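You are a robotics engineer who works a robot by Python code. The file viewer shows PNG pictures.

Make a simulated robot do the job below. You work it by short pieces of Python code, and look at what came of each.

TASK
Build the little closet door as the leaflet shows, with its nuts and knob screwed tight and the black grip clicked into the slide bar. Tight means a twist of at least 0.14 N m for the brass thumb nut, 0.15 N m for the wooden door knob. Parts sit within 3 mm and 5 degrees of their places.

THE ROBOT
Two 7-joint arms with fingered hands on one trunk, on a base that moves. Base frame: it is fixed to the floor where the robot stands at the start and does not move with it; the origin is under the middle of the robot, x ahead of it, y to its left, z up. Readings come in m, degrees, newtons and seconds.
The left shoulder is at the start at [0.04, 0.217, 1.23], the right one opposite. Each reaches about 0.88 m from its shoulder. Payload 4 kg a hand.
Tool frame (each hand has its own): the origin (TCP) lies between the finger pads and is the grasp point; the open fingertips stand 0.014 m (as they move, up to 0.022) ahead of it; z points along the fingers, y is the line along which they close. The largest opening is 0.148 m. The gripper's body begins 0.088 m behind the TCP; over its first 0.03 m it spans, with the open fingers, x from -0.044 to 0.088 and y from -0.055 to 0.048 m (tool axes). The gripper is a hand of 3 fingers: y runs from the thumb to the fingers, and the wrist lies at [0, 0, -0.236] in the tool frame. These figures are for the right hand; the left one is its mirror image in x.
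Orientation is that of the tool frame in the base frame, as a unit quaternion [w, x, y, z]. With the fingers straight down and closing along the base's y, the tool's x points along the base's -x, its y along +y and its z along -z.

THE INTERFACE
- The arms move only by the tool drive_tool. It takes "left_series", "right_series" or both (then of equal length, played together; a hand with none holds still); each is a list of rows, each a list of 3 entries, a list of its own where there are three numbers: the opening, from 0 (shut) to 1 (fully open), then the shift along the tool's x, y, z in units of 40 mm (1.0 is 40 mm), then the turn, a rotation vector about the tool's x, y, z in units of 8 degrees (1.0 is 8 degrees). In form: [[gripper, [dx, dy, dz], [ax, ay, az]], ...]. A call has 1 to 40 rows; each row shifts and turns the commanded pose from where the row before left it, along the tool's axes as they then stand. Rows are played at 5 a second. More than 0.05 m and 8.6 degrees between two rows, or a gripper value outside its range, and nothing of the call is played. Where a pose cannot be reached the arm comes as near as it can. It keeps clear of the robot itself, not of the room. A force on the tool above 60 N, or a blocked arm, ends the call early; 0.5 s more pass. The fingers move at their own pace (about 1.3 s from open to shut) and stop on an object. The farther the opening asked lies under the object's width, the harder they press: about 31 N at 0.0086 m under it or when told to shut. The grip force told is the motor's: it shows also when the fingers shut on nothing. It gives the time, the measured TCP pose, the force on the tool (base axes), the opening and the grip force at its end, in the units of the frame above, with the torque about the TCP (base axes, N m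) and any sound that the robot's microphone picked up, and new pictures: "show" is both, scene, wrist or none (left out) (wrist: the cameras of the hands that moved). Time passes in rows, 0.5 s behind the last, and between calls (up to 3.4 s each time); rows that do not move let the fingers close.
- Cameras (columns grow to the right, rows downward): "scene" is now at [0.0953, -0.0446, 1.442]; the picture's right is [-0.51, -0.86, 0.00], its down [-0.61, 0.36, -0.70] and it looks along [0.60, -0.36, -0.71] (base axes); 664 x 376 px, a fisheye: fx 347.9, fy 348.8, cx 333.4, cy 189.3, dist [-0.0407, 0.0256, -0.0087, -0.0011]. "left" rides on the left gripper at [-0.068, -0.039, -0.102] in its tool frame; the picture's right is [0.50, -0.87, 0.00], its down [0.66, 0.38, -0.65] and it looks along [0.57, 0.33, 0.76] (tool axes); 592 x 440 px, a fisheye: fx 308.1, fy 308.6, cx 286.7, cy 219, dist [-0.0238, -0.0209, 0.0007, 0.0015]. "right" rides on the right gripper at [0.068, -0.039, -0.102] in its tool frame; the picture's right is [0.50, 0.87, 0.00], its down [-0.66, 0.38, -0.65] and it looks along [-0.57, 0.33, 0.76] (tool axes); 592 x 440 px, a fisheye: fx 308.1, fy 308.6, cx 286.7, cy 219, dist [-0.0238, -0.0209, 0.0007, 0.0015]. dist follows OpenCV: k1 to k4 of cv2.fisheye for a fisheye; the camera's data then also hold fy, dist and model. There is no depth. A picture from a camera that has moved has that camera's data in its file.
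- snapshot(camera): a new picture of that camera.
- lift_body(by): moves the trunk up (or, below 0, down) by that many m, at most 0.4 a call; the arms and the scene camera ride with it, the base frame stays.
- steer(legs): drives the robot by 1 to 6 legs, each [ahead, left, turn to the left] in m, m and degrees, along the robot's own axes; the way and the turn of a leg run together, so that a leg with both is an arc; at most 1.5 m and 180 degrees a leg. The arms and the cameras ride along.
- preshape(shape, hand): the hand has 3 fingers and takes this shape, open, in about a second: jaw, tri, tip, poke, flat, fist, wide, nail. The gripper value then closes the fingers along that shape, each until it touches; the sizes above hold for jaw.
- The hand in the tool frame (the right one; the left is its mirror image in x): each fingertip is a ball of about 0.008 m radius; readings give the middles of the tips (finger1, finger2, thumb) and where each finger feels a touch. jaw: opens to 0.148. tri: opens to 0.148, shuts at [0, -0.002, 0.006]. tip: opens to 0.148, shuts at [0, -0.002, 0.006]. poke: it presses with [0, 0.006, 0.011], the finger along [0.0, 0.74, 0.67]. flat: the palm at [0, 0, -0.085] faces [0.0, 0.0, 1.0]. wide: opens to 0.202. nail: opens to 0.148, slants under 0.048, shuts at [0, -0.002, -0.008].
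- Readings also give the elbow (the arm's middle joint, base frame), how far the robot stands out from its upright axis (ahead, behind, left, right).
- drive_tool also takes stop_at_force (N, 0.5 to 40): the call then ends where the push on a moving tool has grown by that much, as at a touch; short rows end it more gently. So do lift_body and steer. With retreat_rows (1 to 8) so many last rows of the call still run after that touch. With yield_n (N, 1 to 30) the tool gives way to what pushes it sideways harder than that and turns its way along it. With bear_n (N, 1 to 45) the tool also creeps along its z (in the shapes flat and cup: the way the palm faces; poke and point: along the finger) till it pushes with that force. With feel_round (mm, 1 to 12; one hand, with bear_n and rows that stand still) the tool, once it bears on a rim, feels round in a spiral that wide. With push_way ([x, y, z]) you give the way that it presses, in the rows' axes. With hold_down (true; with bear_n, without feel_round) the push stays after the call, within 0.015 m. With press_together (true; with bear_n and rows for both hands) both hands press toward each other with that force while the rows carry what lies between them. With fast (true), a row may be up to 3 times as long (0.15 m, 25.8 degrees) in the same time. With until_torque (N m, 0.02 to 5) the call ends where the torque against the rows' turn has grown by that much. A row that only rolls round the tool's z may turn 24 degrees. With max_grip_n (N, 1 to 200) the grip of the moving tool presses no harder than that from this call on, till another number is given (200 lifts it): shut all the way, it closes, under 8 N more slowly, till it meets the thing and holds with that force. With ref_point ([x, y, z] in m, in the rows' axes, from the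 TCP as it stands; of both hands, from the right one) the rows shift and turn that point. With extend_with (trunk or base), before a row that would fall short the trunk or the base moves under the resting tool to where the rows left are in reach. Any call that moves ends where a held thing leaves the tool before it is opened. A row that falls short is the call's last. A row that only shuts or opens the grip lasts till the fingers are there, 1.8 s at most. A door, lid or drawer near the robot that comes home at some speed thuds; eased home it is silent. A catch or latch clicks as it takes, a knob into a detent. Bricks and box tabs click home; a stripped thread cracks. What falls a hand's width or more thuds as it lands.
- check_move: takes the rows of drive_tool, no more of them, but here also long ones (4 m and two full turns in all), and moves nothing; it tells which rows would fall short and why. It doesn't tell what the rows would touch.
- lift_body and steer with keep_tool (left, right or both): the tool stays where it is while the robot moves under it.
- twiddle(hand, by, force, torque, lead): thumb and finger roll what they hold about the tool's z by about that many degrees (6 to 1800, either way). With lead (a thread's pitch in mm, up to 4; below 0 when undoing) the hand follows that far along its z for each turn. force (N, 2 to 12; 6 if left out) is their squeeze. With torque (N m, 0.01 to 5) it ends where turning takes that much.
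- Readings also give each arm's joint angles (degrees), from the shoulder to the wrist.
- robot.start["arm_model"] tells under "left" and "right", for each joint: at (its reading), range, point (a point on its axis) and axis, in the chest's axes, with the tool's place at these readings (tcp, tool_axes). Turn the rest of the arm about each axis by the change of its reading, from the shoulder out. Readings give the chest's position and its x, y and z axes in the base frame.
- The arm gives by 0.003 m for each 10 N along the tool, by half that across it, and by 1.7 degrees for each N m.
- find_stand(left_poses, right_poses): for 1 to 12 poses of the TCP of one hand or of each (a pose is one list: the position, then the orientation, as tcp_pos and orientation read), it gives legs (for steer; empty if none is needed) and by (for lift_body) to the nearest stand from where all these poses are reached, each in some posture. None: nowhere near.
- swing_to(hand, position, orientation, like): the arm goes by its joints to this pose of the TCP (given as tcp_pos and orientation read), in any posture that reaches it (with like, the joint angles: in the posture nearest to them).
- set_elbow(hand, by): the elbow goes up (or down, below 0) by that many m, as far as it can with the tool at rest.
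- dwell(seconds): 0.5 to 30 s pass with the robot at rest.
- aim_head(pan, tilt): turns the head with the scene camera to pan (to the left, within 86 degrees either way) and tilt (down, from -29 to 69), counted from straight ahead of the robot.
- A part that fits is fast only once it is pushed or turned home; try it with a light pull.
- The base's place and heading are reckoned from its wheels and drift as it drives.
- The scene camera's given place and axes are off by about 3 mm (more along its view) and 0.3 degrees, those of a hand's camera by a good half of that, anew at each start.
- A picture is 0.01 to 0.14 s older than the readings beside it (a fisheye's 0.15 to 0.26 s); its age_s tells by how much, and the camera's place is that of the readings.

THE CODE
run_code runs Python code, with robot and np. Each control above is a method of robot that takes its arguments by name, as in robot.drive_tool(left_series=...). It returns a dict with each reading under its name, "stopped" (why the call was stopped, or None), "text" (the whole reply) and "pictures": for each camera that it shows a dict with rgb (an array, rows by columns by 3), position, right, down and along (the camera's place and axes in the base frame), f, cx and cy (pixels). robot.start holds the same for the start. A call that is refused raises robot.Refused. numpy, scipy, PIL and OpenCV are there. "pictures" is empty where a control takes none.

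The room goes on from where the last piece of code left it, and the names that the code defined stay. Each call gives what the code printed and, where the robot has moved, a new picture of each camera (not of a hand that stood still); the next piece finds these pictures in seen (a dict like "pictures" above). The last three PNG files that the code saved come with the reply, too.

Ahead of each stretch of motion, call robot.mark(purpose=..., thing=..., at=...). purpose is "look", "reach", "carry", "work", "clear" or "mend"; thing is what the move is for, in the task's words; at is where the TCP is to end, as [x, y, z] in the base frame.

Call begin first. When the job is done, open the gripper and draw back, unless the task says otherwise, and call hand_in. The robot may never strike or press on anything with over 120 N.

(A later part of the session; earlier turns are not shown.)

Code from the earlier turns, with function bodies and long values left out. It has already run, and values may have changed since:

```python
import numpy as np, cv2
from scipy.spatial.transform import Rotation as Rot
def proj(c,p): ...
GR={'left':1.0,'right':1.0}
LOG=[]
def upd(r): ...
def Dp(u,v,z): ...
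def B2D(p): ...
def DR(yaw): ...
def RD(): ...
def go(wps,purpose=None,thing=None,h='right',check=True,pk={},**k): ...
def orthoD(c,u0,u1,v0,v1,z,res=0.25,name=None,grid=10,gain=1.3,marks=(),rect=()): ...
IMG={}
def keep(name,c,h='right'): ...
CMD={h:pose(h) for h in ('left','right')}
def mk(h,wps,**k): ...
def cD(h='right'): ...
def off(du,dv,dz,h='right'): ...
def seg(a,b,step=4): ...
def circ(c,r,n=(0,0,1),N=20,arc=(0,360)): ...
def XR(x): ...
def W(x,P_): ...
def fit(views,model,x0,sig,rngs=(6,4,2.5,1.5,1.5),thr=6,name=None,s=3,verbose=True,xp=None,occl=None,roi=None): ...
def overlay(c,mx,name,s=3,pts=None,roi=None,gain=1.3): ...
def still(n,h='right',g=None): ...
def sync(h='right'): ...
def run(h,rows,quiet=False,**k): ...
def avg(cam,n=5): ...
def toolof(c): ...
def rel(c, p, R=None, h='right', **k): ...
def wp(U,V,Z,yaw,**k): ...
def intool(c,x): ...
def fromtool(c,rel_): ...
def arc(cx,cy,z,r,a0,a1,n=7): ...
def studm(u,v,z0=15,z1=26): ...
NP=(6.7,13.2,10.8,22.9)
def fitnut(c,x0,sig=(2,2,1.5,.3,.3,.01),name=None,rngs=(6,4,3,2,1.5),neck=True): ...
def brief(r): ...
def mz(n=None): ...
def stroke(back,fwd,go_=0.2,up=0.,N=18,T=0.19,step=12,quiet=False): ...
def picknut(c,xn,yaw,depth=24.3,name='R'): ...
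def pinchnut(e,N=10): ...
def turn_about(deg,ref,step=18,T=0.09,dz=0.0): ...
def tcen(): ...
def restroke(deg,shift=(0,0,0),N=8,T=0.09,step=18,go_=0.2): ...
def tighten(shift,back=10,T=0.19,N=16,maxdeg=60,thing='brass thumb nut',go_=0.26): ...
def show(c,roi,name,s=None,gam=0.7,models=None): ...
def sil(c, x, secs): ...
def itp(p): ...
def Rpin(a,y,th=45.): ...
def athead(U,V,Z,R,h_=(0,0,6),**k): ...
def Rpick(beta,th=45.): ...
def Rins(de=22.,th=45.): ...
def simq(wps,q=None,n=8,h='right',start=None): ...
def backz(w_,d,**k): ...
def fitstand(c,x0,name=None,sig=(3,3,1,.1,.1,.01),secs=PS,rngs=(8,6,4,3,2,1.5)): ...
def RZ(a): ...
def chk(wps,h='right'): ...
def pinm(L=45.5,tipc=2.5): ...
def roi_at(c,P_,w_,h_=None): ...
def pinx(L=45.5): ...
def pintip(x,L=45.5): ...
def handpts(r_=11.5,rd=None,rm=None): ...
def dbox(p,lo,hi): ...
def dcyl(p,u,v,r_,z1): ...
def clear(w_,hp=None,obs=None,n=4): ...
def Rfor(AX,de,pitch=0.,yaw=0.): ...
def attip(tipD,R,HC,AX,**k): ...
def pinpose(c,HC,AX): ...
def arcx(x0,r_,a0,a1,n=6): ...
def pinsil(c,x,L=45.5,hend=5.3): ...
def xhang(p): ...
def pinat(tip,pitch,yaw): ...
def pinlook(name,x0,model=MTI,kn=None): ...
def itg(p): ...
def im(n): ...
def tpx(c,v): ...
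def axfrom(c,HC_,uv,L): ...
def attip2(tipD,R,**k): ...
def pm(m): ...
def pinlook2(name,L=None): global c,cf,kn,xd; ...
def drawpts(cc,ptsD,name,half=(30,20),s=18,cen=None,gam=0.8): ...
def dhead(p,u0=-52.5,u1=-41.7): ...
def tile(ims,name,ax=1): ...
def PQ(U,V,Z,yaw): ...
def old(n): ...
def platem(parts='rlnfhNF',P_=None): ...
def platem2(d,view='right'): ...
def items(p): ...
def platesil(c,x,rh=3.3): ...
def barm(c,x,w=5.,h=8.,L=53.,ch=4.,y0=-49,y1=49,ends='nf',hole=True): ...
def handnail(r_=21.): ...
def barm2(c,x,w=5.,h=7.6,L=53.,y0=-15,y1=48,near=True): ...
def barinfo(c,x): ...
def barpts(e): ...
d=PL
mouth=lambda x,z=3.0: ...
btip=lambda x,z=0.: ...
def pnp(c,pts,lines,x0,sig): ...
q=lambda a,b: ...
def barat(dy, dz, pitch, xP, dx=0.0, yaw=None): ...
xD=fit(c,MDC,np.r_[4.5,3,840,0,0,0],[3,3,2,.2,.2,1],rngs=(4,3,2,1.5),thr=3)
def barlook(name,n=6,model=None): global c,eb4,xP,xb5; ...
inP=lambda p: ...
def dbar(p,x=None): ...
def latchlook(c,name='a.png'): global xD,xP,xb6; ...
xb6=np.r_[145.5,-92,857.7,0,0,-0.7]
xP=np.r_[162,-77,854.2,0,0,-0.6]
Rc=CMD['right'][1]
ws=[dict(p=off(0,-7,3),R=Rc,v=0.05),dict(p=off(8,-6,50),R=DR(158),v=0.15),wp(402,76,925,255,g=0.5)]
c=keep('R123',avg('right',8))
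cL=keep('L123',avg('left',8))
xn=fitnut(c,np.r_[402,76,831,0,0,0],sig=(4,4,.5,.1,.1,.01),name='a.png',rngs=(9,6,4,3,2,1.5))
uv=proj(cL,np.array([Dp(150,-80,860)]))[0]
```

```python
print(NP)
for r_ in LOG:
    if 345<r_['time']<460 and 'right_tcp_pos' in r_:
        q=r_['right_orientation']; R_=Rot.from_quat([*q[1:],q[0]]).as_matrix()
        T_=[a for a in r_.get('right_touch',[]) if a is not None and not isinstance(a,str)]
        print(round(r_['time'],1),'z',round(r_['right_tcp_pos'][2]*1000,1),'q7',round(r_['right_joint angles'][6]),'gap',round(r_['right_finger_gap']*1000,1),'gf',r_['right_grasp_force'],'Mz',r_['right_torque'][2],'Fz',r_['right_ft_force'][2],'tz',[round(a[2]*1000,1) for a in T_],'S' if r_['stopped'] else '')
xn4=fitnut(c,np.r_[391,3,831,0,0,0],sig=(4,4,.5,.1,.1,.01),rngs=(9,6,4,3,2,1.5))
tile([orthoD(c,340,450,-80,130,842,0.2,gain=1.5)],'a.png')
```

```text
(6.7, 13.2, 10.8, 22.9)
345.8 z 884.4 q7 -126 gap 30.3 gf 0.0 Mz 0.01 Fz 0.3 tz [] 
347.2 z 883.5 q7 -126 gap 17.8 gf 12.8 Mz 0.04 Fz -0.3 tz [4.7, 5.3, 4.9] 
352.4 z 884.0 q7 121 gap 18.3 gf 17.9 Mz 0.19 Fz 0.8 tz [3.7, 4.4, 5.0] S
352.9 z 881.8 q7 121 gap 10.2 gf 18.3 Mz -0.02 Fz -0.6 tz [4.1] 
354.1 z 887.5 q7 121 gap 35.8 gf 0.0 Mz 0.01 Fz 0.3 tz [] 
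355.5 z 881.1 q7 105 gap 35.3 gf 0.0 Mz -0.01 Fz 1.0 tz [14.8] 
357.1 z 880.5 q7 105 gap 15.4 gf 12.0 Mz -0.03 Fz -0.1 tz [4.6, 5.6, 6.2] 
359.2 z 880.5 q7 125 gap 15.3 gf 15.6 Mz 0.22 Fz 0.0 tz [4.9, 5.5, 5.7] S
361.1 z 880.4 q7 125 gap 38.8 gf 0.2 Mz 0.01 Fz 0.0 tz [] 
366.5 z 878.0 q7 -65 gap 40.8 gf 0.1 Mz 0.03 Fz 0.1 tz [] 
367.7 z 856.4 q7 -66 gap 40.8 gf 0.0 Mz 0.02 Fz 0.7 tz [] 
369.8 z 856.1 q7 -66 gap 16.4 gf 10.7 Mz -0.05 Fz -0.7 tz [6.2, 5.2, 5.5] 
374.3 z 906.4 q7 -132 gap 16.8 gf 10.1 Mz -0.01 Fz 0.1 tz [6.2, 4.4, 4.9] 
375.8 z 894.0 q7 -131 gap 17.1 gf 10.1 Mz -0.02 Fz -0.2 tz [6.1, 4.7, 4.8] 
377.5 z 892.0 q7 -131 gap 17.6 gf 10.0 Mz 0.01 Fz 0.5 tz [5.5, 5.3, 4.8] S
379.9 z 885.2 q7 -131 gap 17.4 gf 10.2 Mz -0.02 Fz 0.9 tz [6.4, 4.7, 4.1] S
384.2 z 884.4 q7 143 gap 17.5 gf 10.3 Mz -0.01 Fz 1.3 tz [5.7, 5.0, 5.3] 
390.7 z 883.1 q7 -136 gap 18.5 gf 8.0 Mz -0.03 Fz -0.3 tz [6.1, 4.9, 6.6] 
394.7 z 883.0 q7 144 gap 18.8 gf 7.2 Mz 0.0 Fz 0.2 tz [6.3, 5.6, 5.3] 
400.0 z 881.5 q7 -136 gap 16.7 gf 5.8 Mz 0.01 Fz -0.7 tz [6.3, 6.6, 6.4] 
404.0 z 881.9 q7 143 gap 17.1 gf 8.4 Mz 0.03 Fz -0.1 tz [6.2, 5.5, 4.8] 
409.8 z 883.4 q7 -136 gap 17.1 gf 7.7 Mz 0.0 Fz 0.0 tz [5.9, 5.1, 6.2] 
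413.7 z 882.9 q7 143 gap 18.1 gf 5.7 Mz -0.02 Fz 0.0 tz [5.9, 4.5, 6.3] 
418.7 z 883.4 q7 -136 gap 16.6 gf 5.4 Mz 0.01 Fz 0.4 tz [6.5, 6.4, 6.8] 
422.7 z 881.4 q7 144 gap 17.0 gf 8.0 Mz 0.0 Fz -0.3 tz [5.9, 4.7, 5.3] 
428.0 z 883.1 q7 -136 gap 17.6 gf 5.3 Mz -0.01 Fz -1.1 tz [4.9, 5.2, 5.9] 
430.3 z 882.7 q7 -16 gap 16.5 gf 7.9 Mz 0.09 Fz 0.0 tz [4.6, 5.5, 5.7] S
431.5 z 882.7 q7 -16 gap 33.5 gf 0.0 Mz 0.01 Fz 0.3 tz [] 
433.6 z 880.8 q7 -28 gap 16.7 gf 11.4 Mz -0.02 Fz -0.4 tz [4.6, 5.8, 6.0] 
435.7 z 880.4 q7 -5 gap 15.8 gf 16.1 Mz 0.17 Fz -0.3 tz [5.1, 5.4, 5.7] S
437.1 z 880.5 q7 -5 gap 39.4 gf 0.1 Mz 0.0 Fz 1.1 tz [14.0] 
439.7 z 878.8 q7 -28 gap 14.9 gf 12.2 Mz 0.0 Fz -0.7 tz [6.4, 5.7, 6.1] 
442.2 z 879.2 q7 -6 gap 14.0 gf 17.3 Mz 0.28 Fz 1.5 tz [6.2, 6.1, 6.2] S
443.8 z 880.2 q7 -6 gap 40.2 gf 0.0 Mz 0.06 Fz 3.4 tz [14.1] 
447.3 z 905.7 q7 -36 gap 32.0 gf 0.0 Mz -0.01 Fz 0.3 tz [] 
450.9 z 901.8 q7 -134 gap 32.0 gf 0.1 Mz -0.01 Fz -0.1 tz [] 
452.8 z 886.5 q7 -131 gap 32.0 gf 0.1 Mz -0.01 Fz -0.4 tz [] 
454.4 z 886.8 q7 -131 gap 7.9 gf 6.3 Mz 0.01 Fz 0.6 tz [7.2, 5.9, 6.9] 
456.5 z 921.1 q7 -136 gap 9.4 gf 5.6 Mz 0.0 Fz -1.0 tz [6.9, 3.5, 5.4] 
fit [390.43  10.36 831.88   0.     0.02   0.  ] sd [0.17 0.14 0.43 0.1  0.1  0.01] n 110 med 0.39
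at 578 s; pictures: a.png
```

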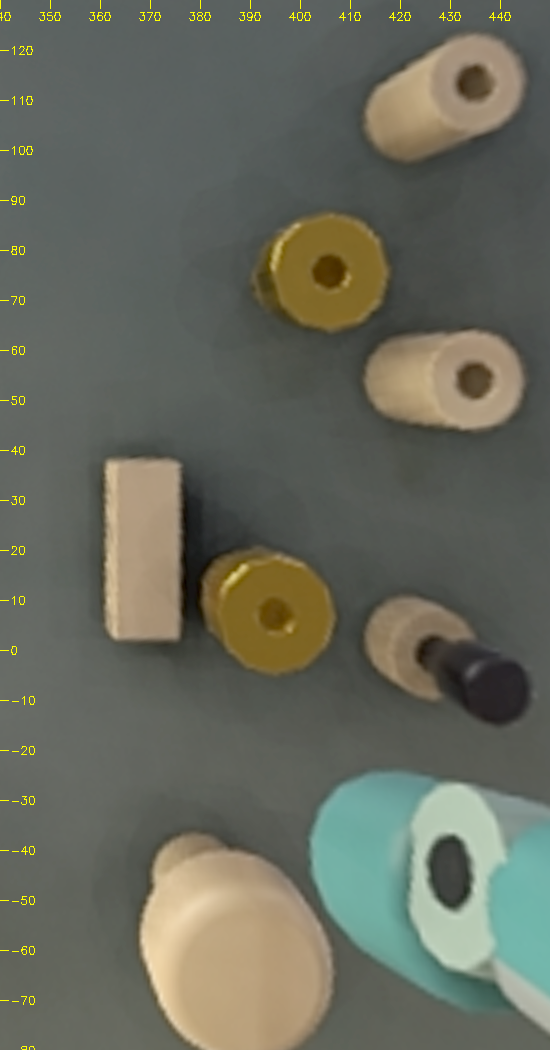

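```python
c=im('R123')
r=go([rel(c,Dp(xn[0],xn[1],xn[2]+70),DR(252),v=0.04,g=0.24),rel(c,Dp(xn[0],xn[1],xn[2]+31),DR(252),v=0.06),rel(c,Dp(xn[0],xn[1],xn[2]+24.5),DR(252),v=0.03)],'reach','brass thumb nut',pk=dict(blend=0.004,still=2))
c=keep('R124',avg('right',6))
x=fitnut(c,fromtool(c,(np.array([0,0,24.3]),toolof(c)[1].T@RD())),sig=(2,2,1,.1,.1,.01),name='a.png'); e=intool(c,x); print('in tool',e[0])
x=fitnut(c,fromtool(c,(np.array([0,0,24.3]),toolof(c)[1].T@RD())),sig=(2,2,.05,.1,.1,.01)); e=intool(c,x); print('in tool',e[0])
```

```text
right t=581.0 D=[398.6  74.3 855.7] yaw=-108.03 lean=[0.01 0.16] gap=35.3 gf=0.0 Fuvz=[-0.  -0.7  0.2] Muvz=[-0.05  0.02 -0.01] q=[86, 42, -125, 76, -100, 62, -145] elz=1.26
   tips [[21.6, 12.7, 6.2], [-21.6, 11.9, 5.9], [-0.2, -26.3, 6.1]]
  | right_mean force: [0.1, 0.08, -0.55]
fit [400.34  75.73 831.7    0.02  -0.01   0.  ] sd [0.26 0.08 0.37 0.1  0.1  0.01] n 99 med 0.25
in tool [-0.1654 -0.5973 24.005 ]
fit [400.54  75.77 831.41   0.01  -0.01   0.  ] sd [0.08 0.07 0.05 0.1  0.1  0.01] n 97 med 0.24
in tool [-0.35   -0.4961 24.2959]
at 581 s; pictures: scene, right, a.png
```

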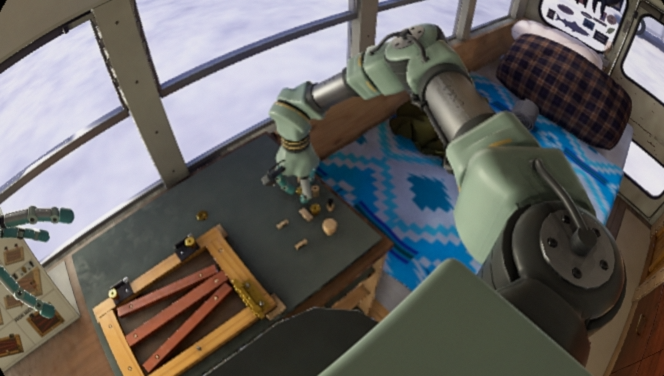

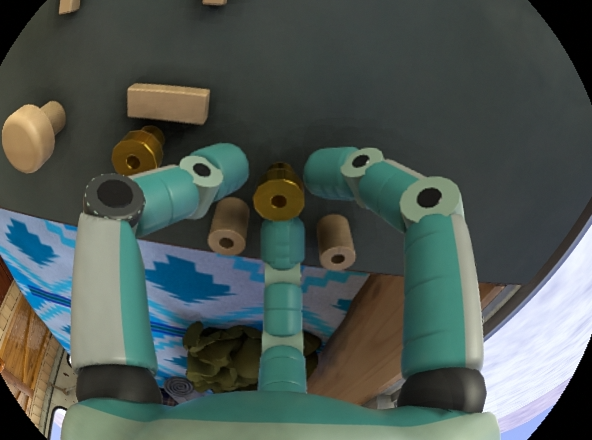

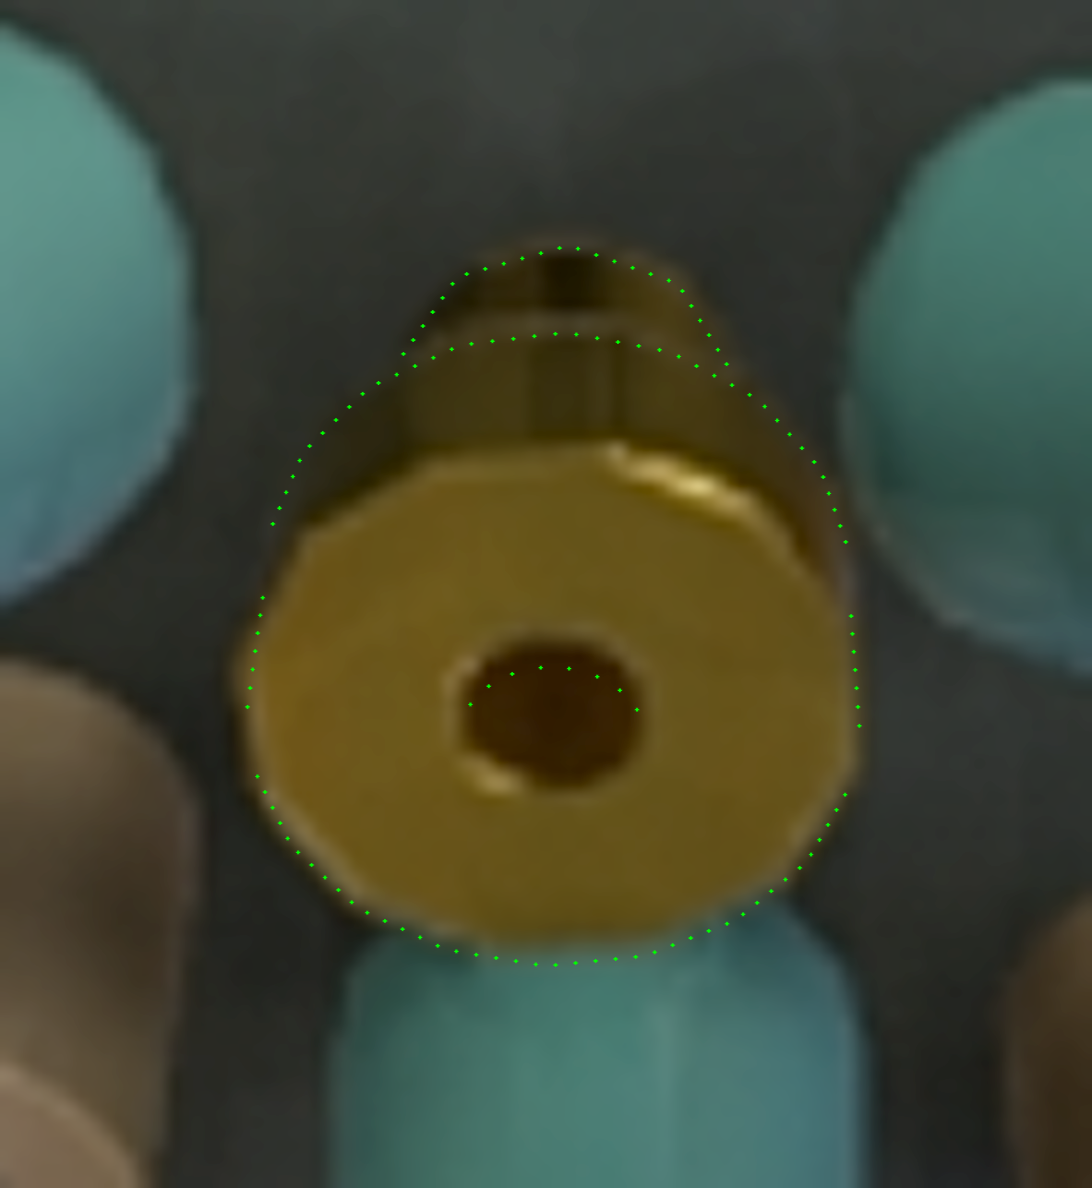

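```python
r=run('right',[[GR['right'],[-1.1/40,0,0],[0,0,0]]]+still(5,g=0.0),max_grip_n=10); print(tcen())
c=keep('R125',avg('right',6))
x=fitnut(c,fromtool(c,(np.array([0,0,24.3]),toolof(c)[1].T@RD())),sig=(2,2,.05,.1,.1,.01),name='a.png'); eN=intool(c,x); print('in tool',eN[0])
# how the earlier nuts looked in the hand
for n in IMG:
    if n[0]=='R' and n[1:].isdigit() and 62<=int(n[1:])<=76:
        cc=im(n); pt,Rt=toolof(cc); print(n,round(pt[2]*1000,1),IMG[n][1] if len(str(IMG[n][1]))<60 else '')
```

```text
right t=583.0 D=[399.7  72.5 855.5] yaw=-108.03 lean=[0.01 0.16] gap=17.1 gf=10.5 Fuvz=[ 0.8 -0.6 -1.2] Muvz=[ 0.    0.02 -0.01] q=[86, 43, -125, 77, -100, 62, -145] elz=1.26
   tips [[12.6, 7.0, 6.8], [-14.7, 8.0, 5.8], [0.0, -16.0, 5.0]]
  | right_mean force: [0.16, -0.24, -0.07]
  | right_touch: [[0.0081, 0.0043, 0.0062], [-0.0093, 0.004, 0.0053], [-0.0006, -0.0112, 0.0051]]
[-0.5102 -1.0588]
fit [400.32  73.78 829.85  -0.    -0.01   0.  ] sd [0.09 0.09 0.05 0.1  0.1  0.01] n 65 med 0.39
in tool [ 0.5432 -1.3004 24.2904]
R62 891.9 
R63 885.4 
R64 884.0 
R65 882.0 
R66 882.0 
R67 888.6 
R68 878.8 
R69 857.0 
R70 905.8 
R71 895.5 
R72 891.2 
R73 884.6 
R74 884.7 
R75 882.3 
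R76 881.1
at 583 s; pictures: scene, right, a.png
```

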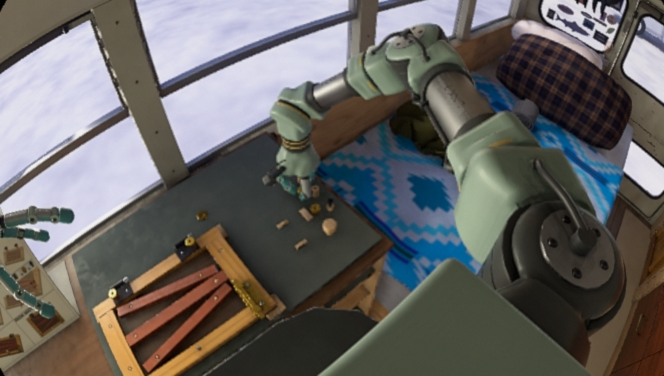

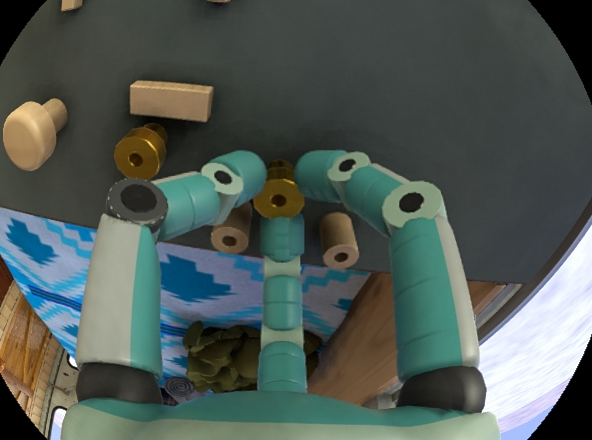

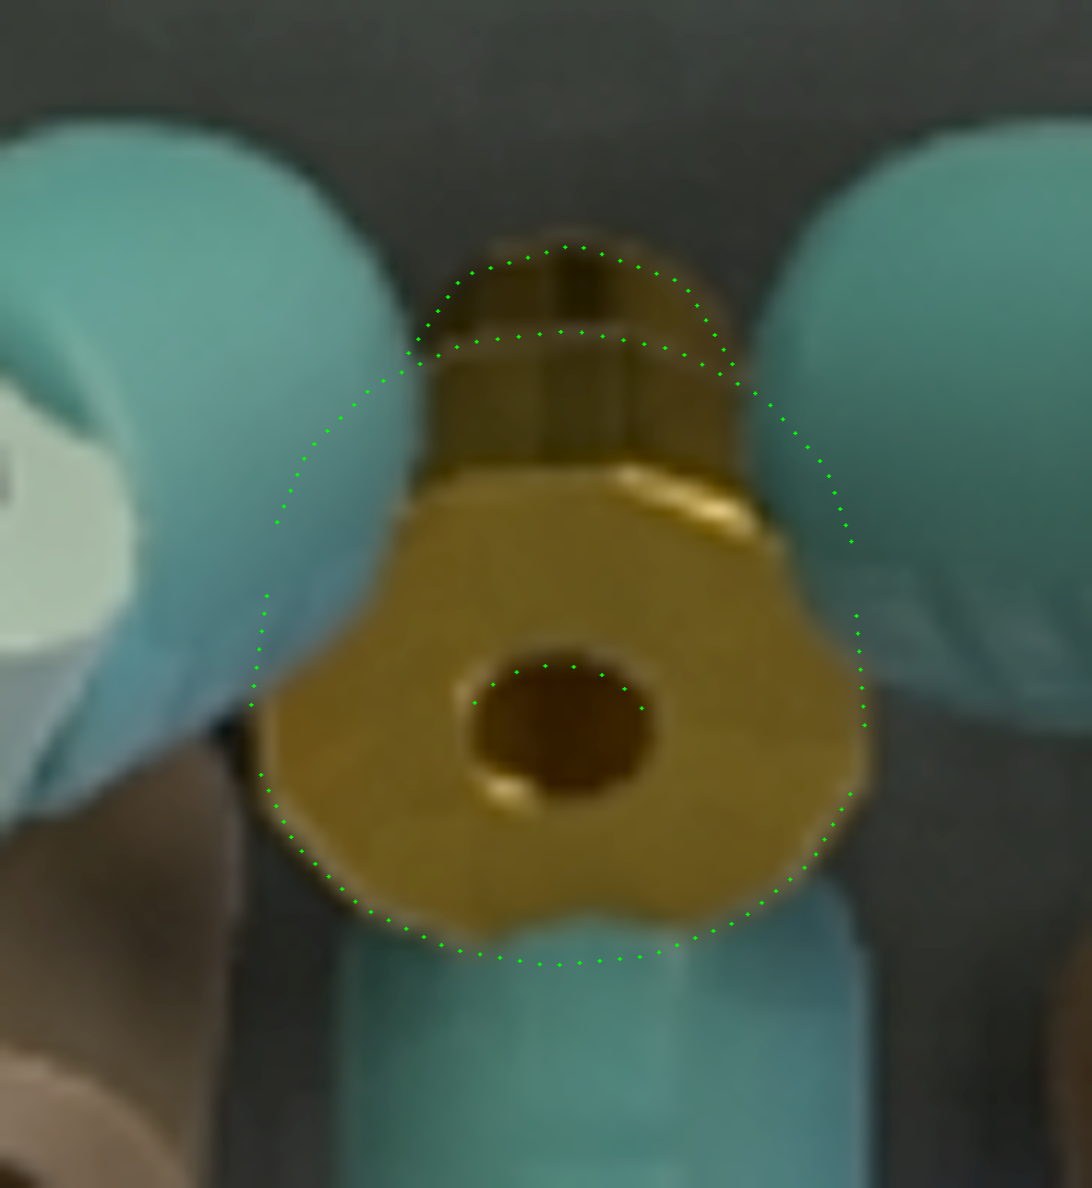

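```python
Rc=CMD['right'][1]
ws=[dict(p=off(0,0,42),R=Rc,v=0.1),wp(300,15,915,270),wp(159.5,-53,912,296)]
r=go(ws,'carry','brass thumb nut',pk=dict(v=0.2,w=41,blend=0.03,still=2))
c=keep('R126b',avg('right',10))
show(c,(170,40,400,260),'b.png',5)
```

```text
right t=586.4 D=[159.4 -53.5 912.7] yaw=-64.16 lean=[-0.1   0.05] gap=17.4 gf=10.4 Fuvz=[-0.5 -0.2 -0.2] Muvz=[-0.01 -0.02  0.02] q=[94, 24, -126, 114, -120, 67, -131] elz=1.30
   tips [[12.6, 7.0, 6.8], [-13.6, 6.7, 5.7], [-0.3, -16.5, 4.5]]
  | right_mean force: [0.2, 0.11, -0.45]
  | right_touch: [[0.0079, 0.0041, 0.0061], [-0.0101, 0.0042, 0.0065], [-0.0007, -0.0108, 0.0051]]
b.png origin 170 40 scale 5
at 586 s; pictures: scene, right, b.png
```

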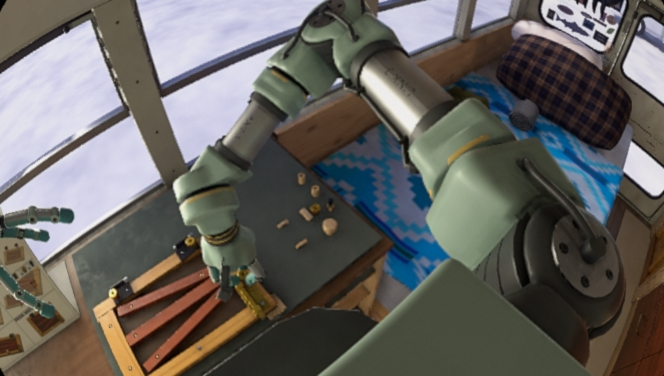

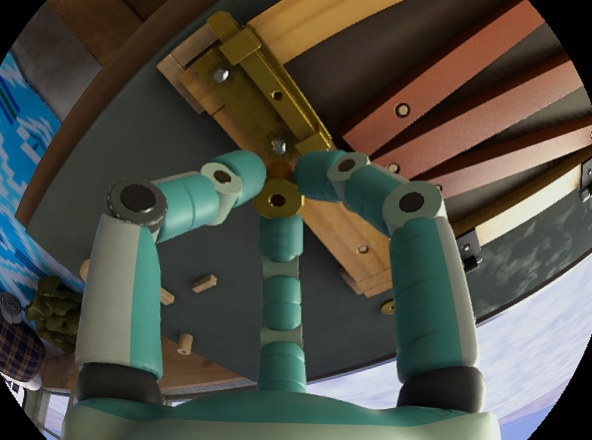

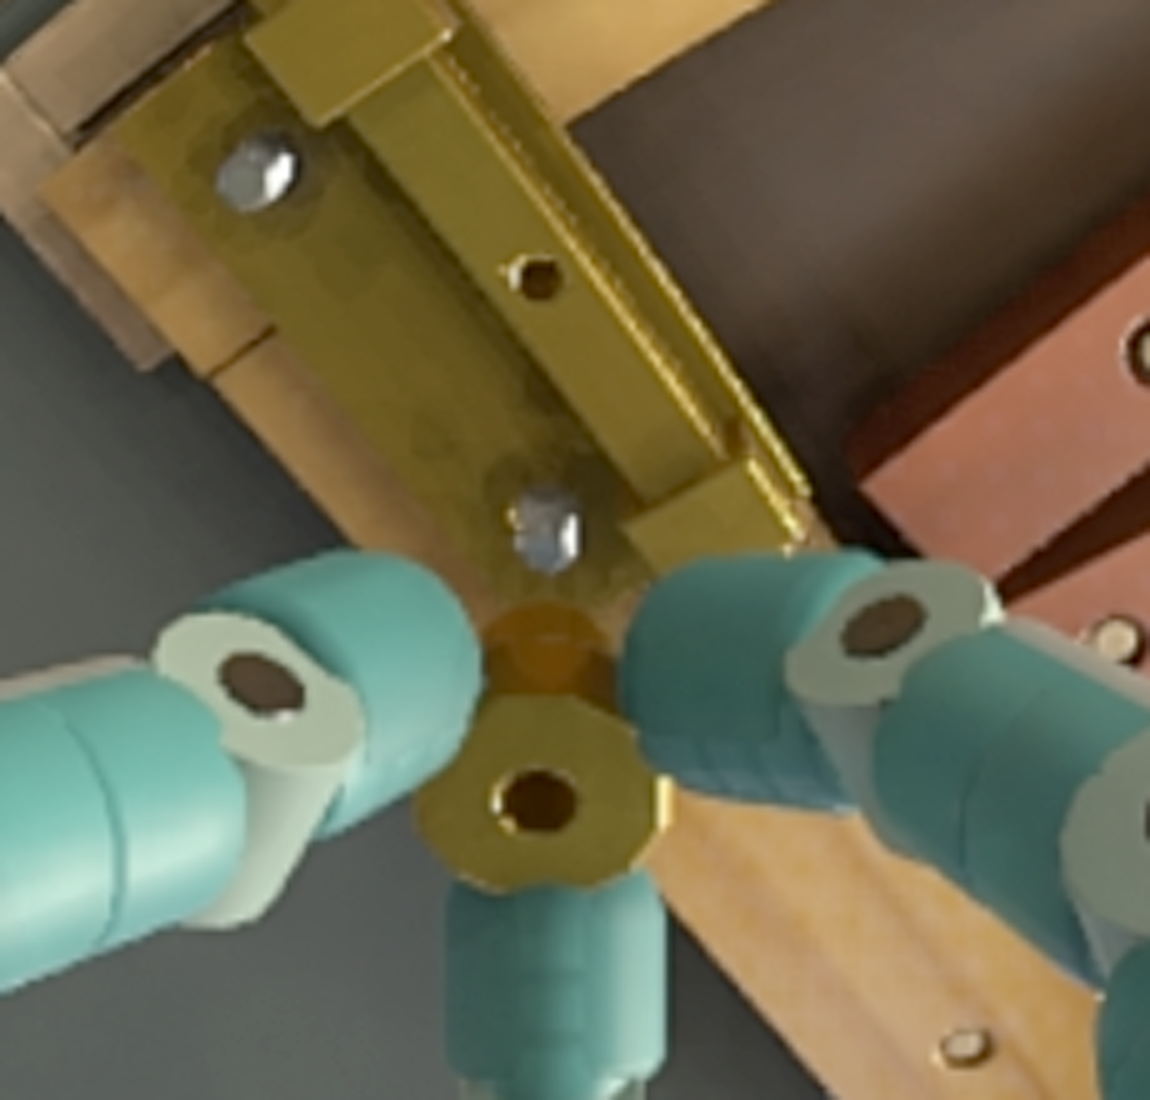

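```python
MLD2=[seg((180,-115,13.8),(180,-62,13.8),2),seg((170,-90,14),(179,-90,14),1),seg((60,-90,13.8),(125,-90,13.8),3),seg((60,-120,13.8),(125,-120,13.8),3),circ((88.3,-32.8,14),2.6),circ((157.5,55,14),2.6),seg((180,10,13.8),(180,100,13.8),4)]+studm(157.5,-55,19,26)+studm(157.5,-105,19,26)+[circ((157.5,-55,27.4),2.1),circ((157.5,-105,27.4),2.1)]
xD=fit(c,MLD2,np.r_[2,2,840,0,0,0],[3,3,2,.3,.3,1],rngs=(6,4,3,2,1.5),name='a.png',thr=4)
def nutin(c,name=None,tilt=3.):
    x0=fromtool(c,(np.array([0.5,-1.,24.2]),toolof(c)[1].T@RD()))
    pt,Rt=toolof(c); e=XR(x0).T@(B2D(c['position'])-x0[:3]); az=np.degrees(np.arctan2(e[1],e[0])); rn,hn,rh,H=NP
    m=arc(0,0,0,rn,az-50,az+50,6)+arc(0,0,H-.3,rh-.2,az-25,az+25,3)+arc(0,0,H-.3,rh-.1,az+85,az+145,4)+arc(0,0,H-.3,rh-.1,az+215,az+275,4)+[circ((0,0,H-.3),3.2,N=24)]
    x=fit(c,m,x0,[2,2,.05,tilt,tilt,.01],rngs=(5,4,3,2,1.5),thr=3,verbose=False); e=intool(c,x); print('bottom',e[0].round(2),'top',(e[0]+e[1]@[0,0,H]).round(2))
    if name: overlay(c,[(m,x)],name,s=10)
    return e
eN=nutin(c,'b.png')
for n in ('R70','R71','R72','R73','R74','R62','R63'): print(n,end=' '); nutin(im(n))
def studtool(c,xD,u,v,z=27.4):
    pt,Rt=toolof(c); return Rt.T@(W(xD,np.array([u,v,z]))-pt)*1000
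print('stud',studtool(c,xD,157.5,-55))
```

```text
fit [  1.47  -0.14 839.95  -0.41   0.32   0.2 ] sd [0.09 0.11 0.47 0.12 0.17 0.06] n 180 med 0.29
bottom [ 0.28 -1.43 24.2 ] top [ 0.89 -1.68  1.31]
R70 bottom [-0.28  0.88 24.2 ] top [-0.63  1.31  1.31]
R71 bottom [-0.92  0.66 24.2 ] top [-0.73  1.35  1.32]
R72 bottom [-1.55  0.91 24.21] top [-0.91  1.45  1.33]
R73 bottom [-1.14  1.26 24.2 ] top [-1.04  1.51  1.3 ]
R74 bottom [-0.95  0.59 24.17] top [-0.89  0.73  1.27]
R62 bottom [ 0.76 -1.02 24.2 ] top [ 0.85 -0.2   1.31]
R63 bottom [ 1.2  -0.96 24.2 ] top [ 1.03 -0.69  1.3 ]
stud [ 1.4559 -2.1619 44.5447]
at 586 s; pictures: a.png, b.png
```

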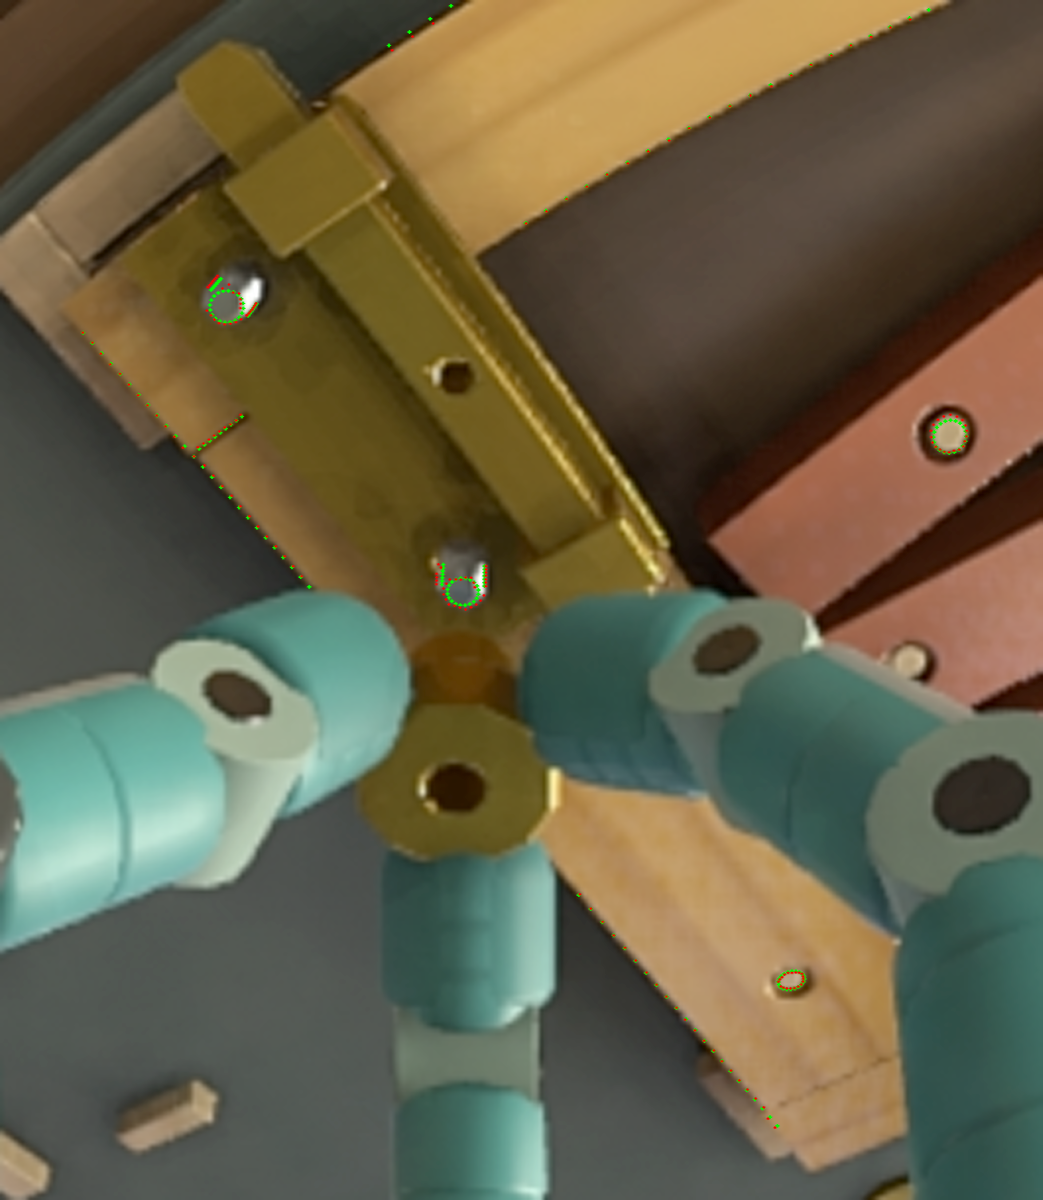

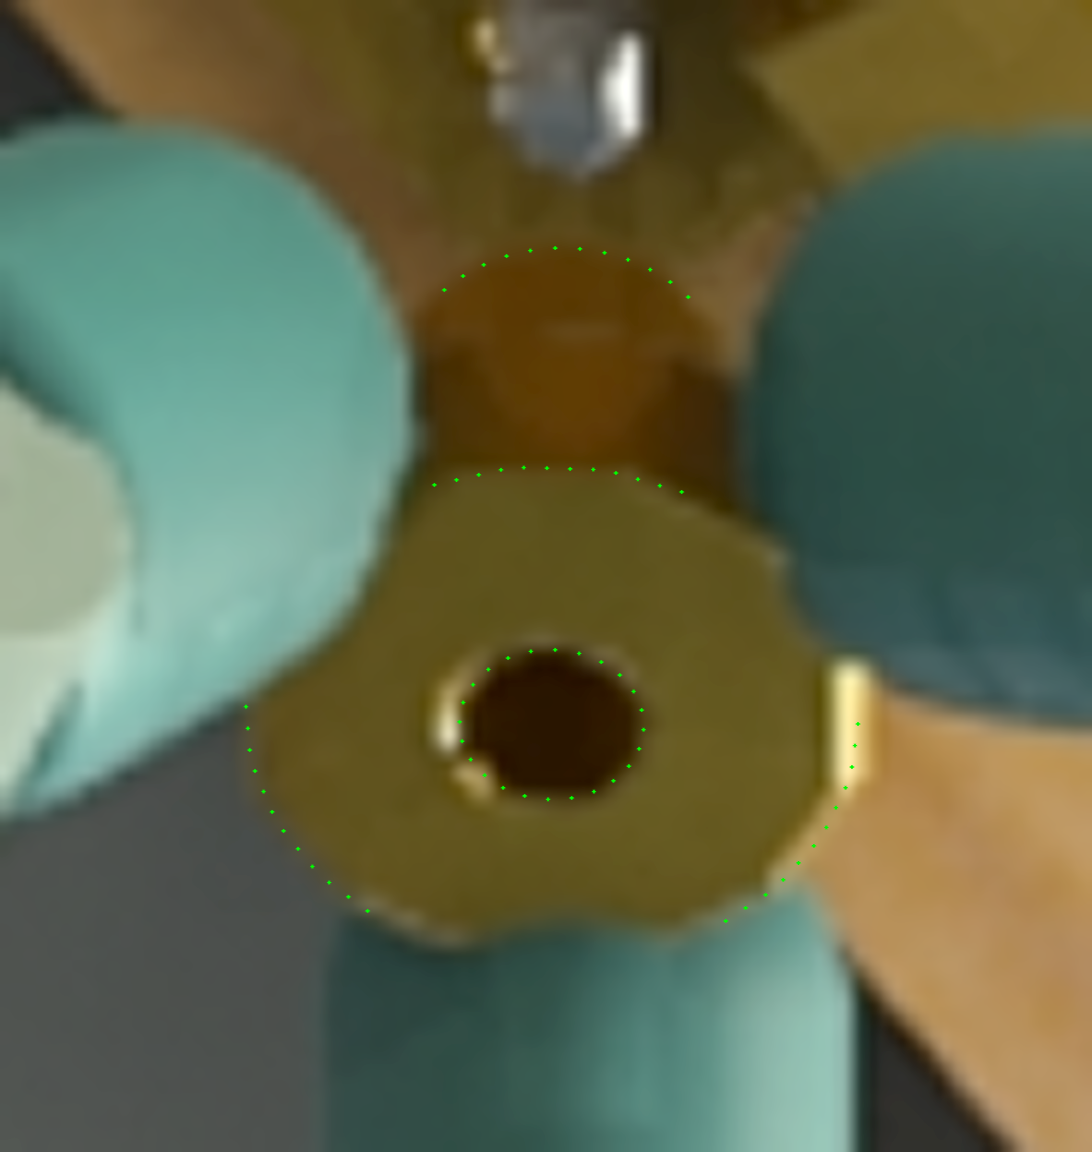

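```python
MLD2=[m for i,m in enumerate(MLD2) if i!=3]
xD=fit(c,MLD2,xD,[3,3,2,.3,.3,1],rngs=(2,1.5),thr=4); st=studtool(c,xD,157.5,-55); print('stud',st)
for n in ('R69','R70','R71','R73','R124','R126b'):
    cc=im(n); x=fitnut(cc,fromtool(cc,(np.array([0,0,24.3]),toolof(cc)[1].T@RD())),sig=(2,2,3,.1,.1,.01)); print(n,intool(cc,x)[0].round(2))
```

```text
fit [  1.43  -0.18 840.33  -0.49   0.44   0.19] sd [0.09 0.11 0.47 0.12 0.17 0.06] n 177 med 0.26
stud [ 1.478  -2.2    44.4048]
fit [450.62 206.69 832.84  -0.01   0.     0.  ] sd [0.07 0.24 0.32 0.1  0.1  0.01] n 123 med 0.18
R69 [ 1.51  1.   24.2 ]
fit [124.64 104.09 881.66  -0.01   0.02  -0.  ] sd [0.35 0.22 0.53 0.1  0.1  0.01] n 53 med 0.39
R70 [-0.53  0.86 24.1 ]
fit [119.86 104.21 871.45  -0.01   0.01  -0.  ] sd [0.34 0.21 0.5  0.1  0.1  0.01] n 58 med 0.41
R71 [-0.61  0.95 24.06]
fit [119.87 105.02 862.18  -0.01   0.01  -0.  ] sd [0.36 0.23 0.53 0.1  0.1  0.01] n 50 med 0.22
R73 [ 0.19  0.98 22.41]
fit [400.3   75.72 831.76   0.02  -0.01   0.  ] sd [0.28 0.08 0.4  0.1  0.1  0.01] n 98 med 0.26
R124 [-0.13 -0.62 23.94]
fit [160.75 -52.76 885.27   0.     0.    -0.  ] sd [0.22 0.32 0.54 0.1  0.1  0.01] n 63 med 0.19
R126b [-0.51 -1.28 26.13]
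at 586 s; pictures: none, as the robot has not moved
```

```python
NB=np.array([-0.75,-0.8,25.1])
def tmove(dx,dy,dz,**k): 
    p,R_=CMD['right']; return dict(p=p+R_@np.array([dx,dy,dz])/1000,R=R_,**k)
dd=st-NB
r=go([tmove(dd[0],dd[1],dd[2]-2.0)],'carry','brass thumb nut',pk=dict(v=0.025,still=2),stop_at_force=2.5)
c=keep('R127',avg('right',10))
MLD3=[m for i,m in enumerate(MLD2) if i not in (6,8)]
xD=fit(c,MLD3,xD,[1.5,1.5,1.5,.2,.2,.4],rngs=(4,3,2,1.5),thr=4); st=studtool(c,xD,157.5,-55); print('stud',st); eN=nutin(c)
overlay(c,[(MLD2,xD)],'a.png',roi=(150,30,420,240))
```

```text
right t=588.0 D=[157.2 -56.1 894.6] yaw=-64.16 lean=[-0.1   0.05] gap=17.4 gf=10.1 Fuvz=[ 0.1 -0.1 -0.3] Muvz=[-0.03  0.   -0.03] q=[92, 23, -126, 113, -122, 66, -130] elz=1.29
   tips [[12.6, 7.0, 6.8], [-13.8, 8.4, 5.9], [-0.3, -16.5, 4.5]]
  | right_mean force: [0.07, -0.35, -0.62]
  | right_touch: [[0.0088, 0.0041, 0.0061], [-0.0097, 0.0036, 0.0056], [-0.0007, -0.0107, 0.0049]]
fit [  1.45  -0.76 840.25  -0.46   0.41   0.21] sd [0.09 0.11 0.38 0.11 0.14 0.05] n 141 med 0.17
stud [-0.8083 -0.7673 27.5634]
bottom [ 0.6  -1.12 24.2 ] top [ 1.12 -1.56  1.31]
at 588 s; pictures: scene, right, a.png
```

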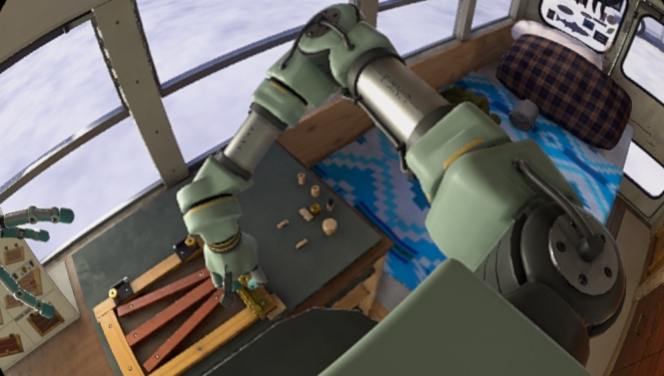

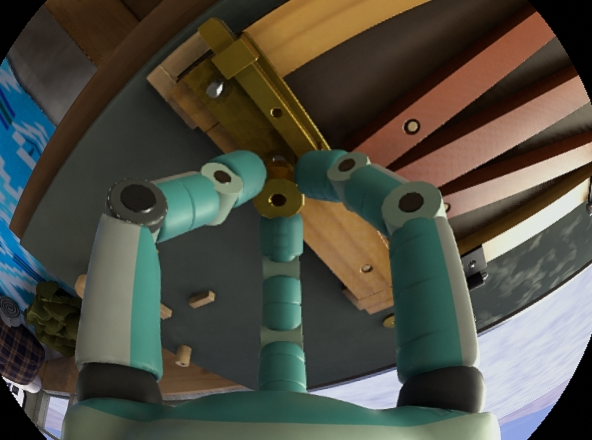

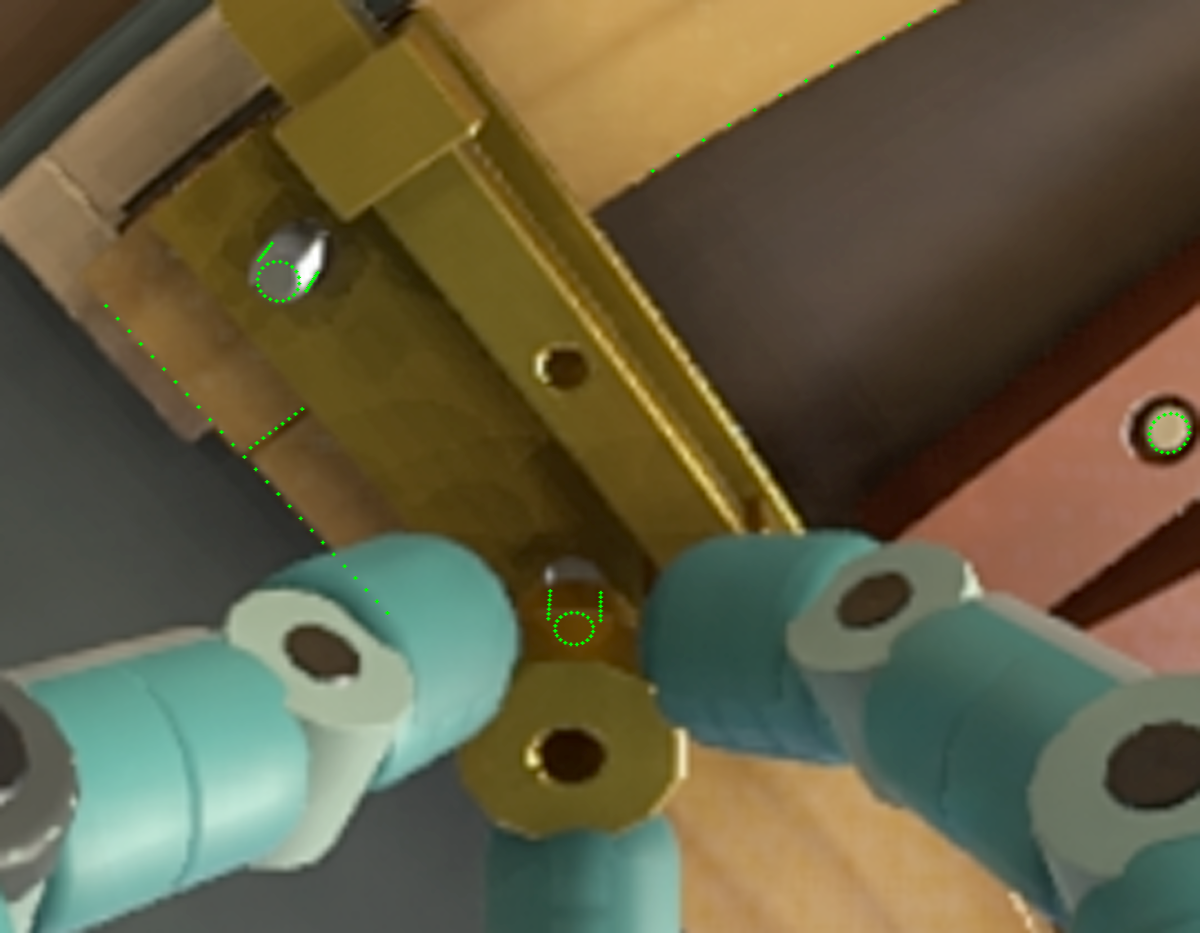

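```python
z0=cD()[2]
r=go([tmove(-0.15,-0.15,12)],'carry','brass thumb nut',pk=dict(v=0.01,still=1),stop_at_force=3)
print('went',z0-cD()[2],tcen())
c=keep('R128',avg('right',8)); xD=fit(c,MLD3,xD,[1.5,1.5,1.5,.2,.2,.4],rngs=(4,3,2,1.5),thr=4); st=studtool(c,xD,157.5,-55); print('stud',st); eN=nutin(c,'a.png')
```

```text
right t=590.1 D=[157.3 -55.1 885.6] yaw=-64.16 lean=[-0.1   0.05] gap=17.4 gf=9.9 Fuvz=[2.4 1.4 2.8] Muvz=[ 0.02 -0.    0.05] q=[91, 23, -127, 112, -123, 66, -130] elz=1.29
   tips [[11.9, 6.6, 6.2], [-14.9, 6.6, 5.5], [-0.3, -16.5, 4.5]]
  STOPPED: stopped in row 8 (right hand): the force on the tool changed by as much as was asked; the commanded pose now lies on the row's line, as far along as the tool got
  | right_touch: [[0.0078, 0.0043, 0.0063], [-0.0111, 0.0038, 0.0066], [0.0, -0.0115, 0.0056]]
  | stopped in row 8 (right hand): the force on the tool changed by as much as was asked; the commanded pose now lies on the row's line, as far along as the tool got
went 9.375450713110581 [-1.5184 -0.9251]
fit [  1.39   1.05 841.31  -0.46   0.3    0.37] sd [0.09 0.14 0.38 0.11 0.14 0.06] n 142 med 0.29
stud [ 0.0805 -1.4585 17.5182]
bottom [ 0.22 -2.17 24.2 ] top [ 0.58 -1.62  1.31]
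at 590 s; pictures: scene, right, a.png
```

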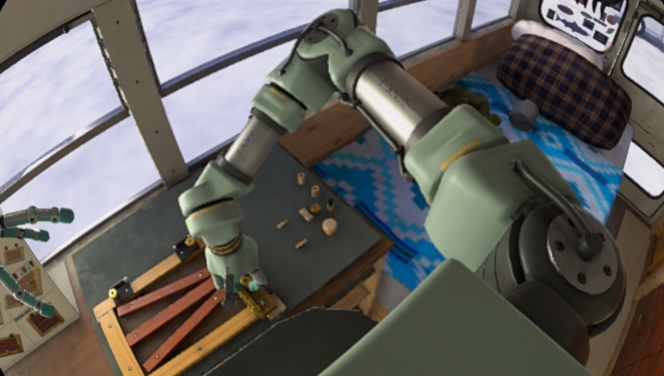

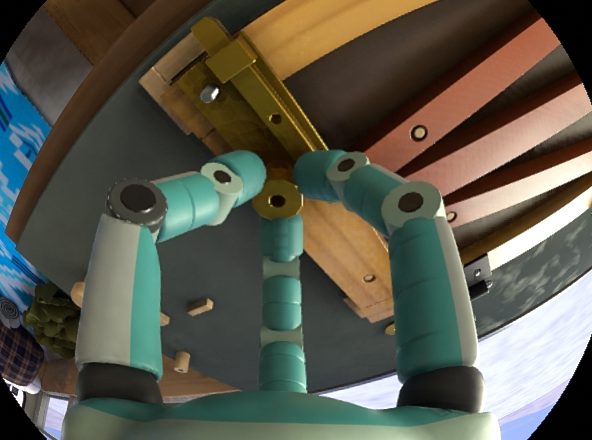

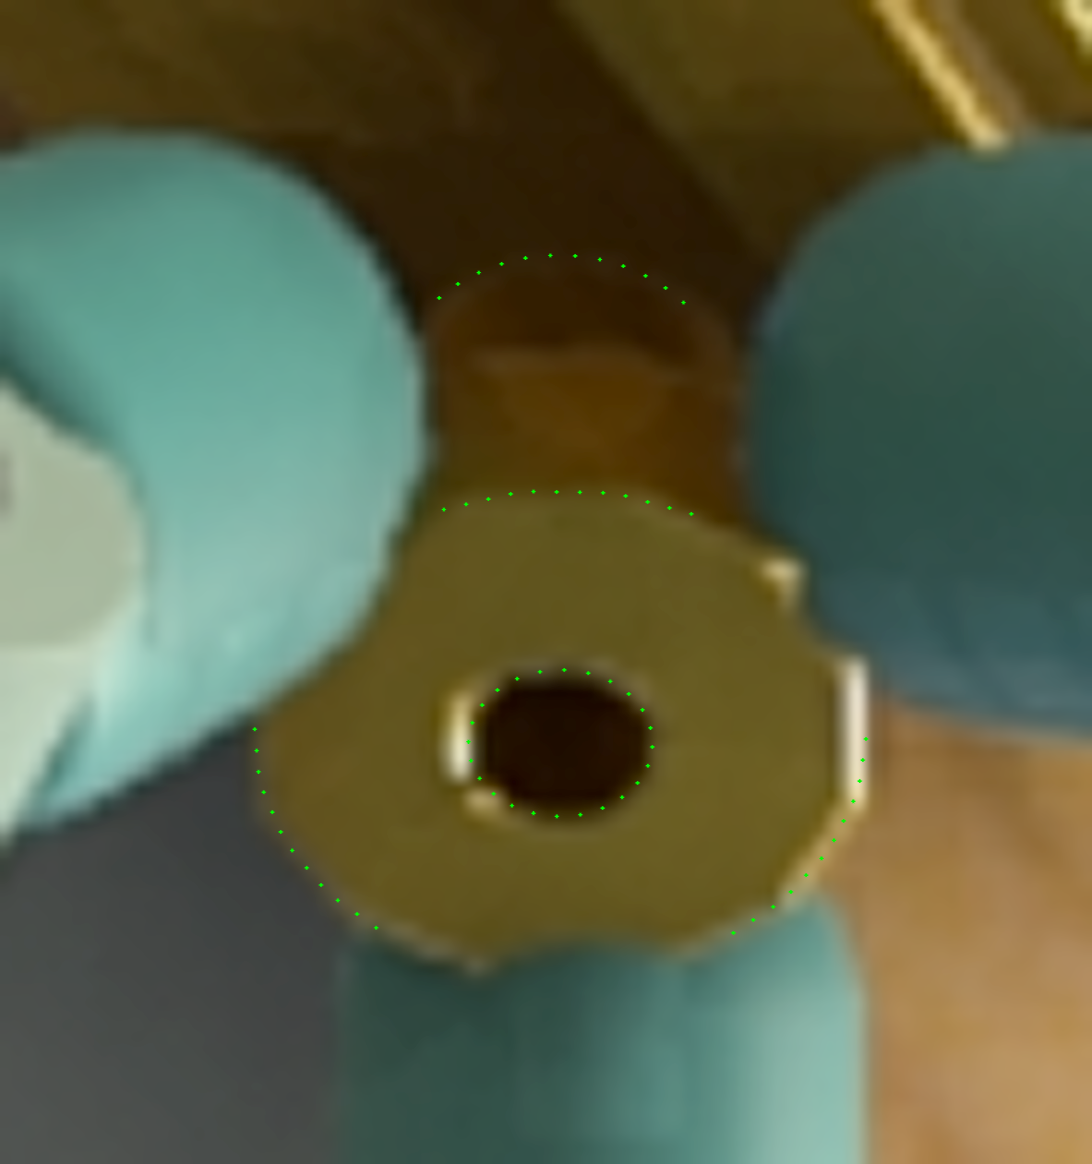

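```python
robot.mark(purpose='work',thing='brass thumb nut',at=[float(x) for x in CMD['right'][0]])
r=turn_about(288,(-1.2,-0.9),dz=0.3); print(tcen(),mz())
c=keep('R129',avg('right',6)); eN=nutin(c,'a.png')
```

```text
right t=594.1 D=[158.1 -57.9 885. ] yaw=7.83 lean=[-0.13  0.09] gap=17.4 gf=9.5 Fuvz=[ 0.4  1.  -1.7] Muvz=[ 0.01 -0.01  0.07] q=[62, 31, -87, 113, -151, 107, 129] elz=1.14
   tips [[13.1, 7.7, 6.1], [-14.9, 6.6, 5.5], [-0.3, -16.5, 4.5]]
  | right_touch: [[0.0081, 0.0034, 0.0056], [-0.0107, 0.0039, 0.0065], [-0.0004, -0.0122, 0.0045]]
[-1.4375 -1.519 ] 0.07
bottom [ 1.44 -1.82 24.2 ] top [ 1.1  -1.99  1.31]
at 594 s; pictures: scene, right, a.png
```

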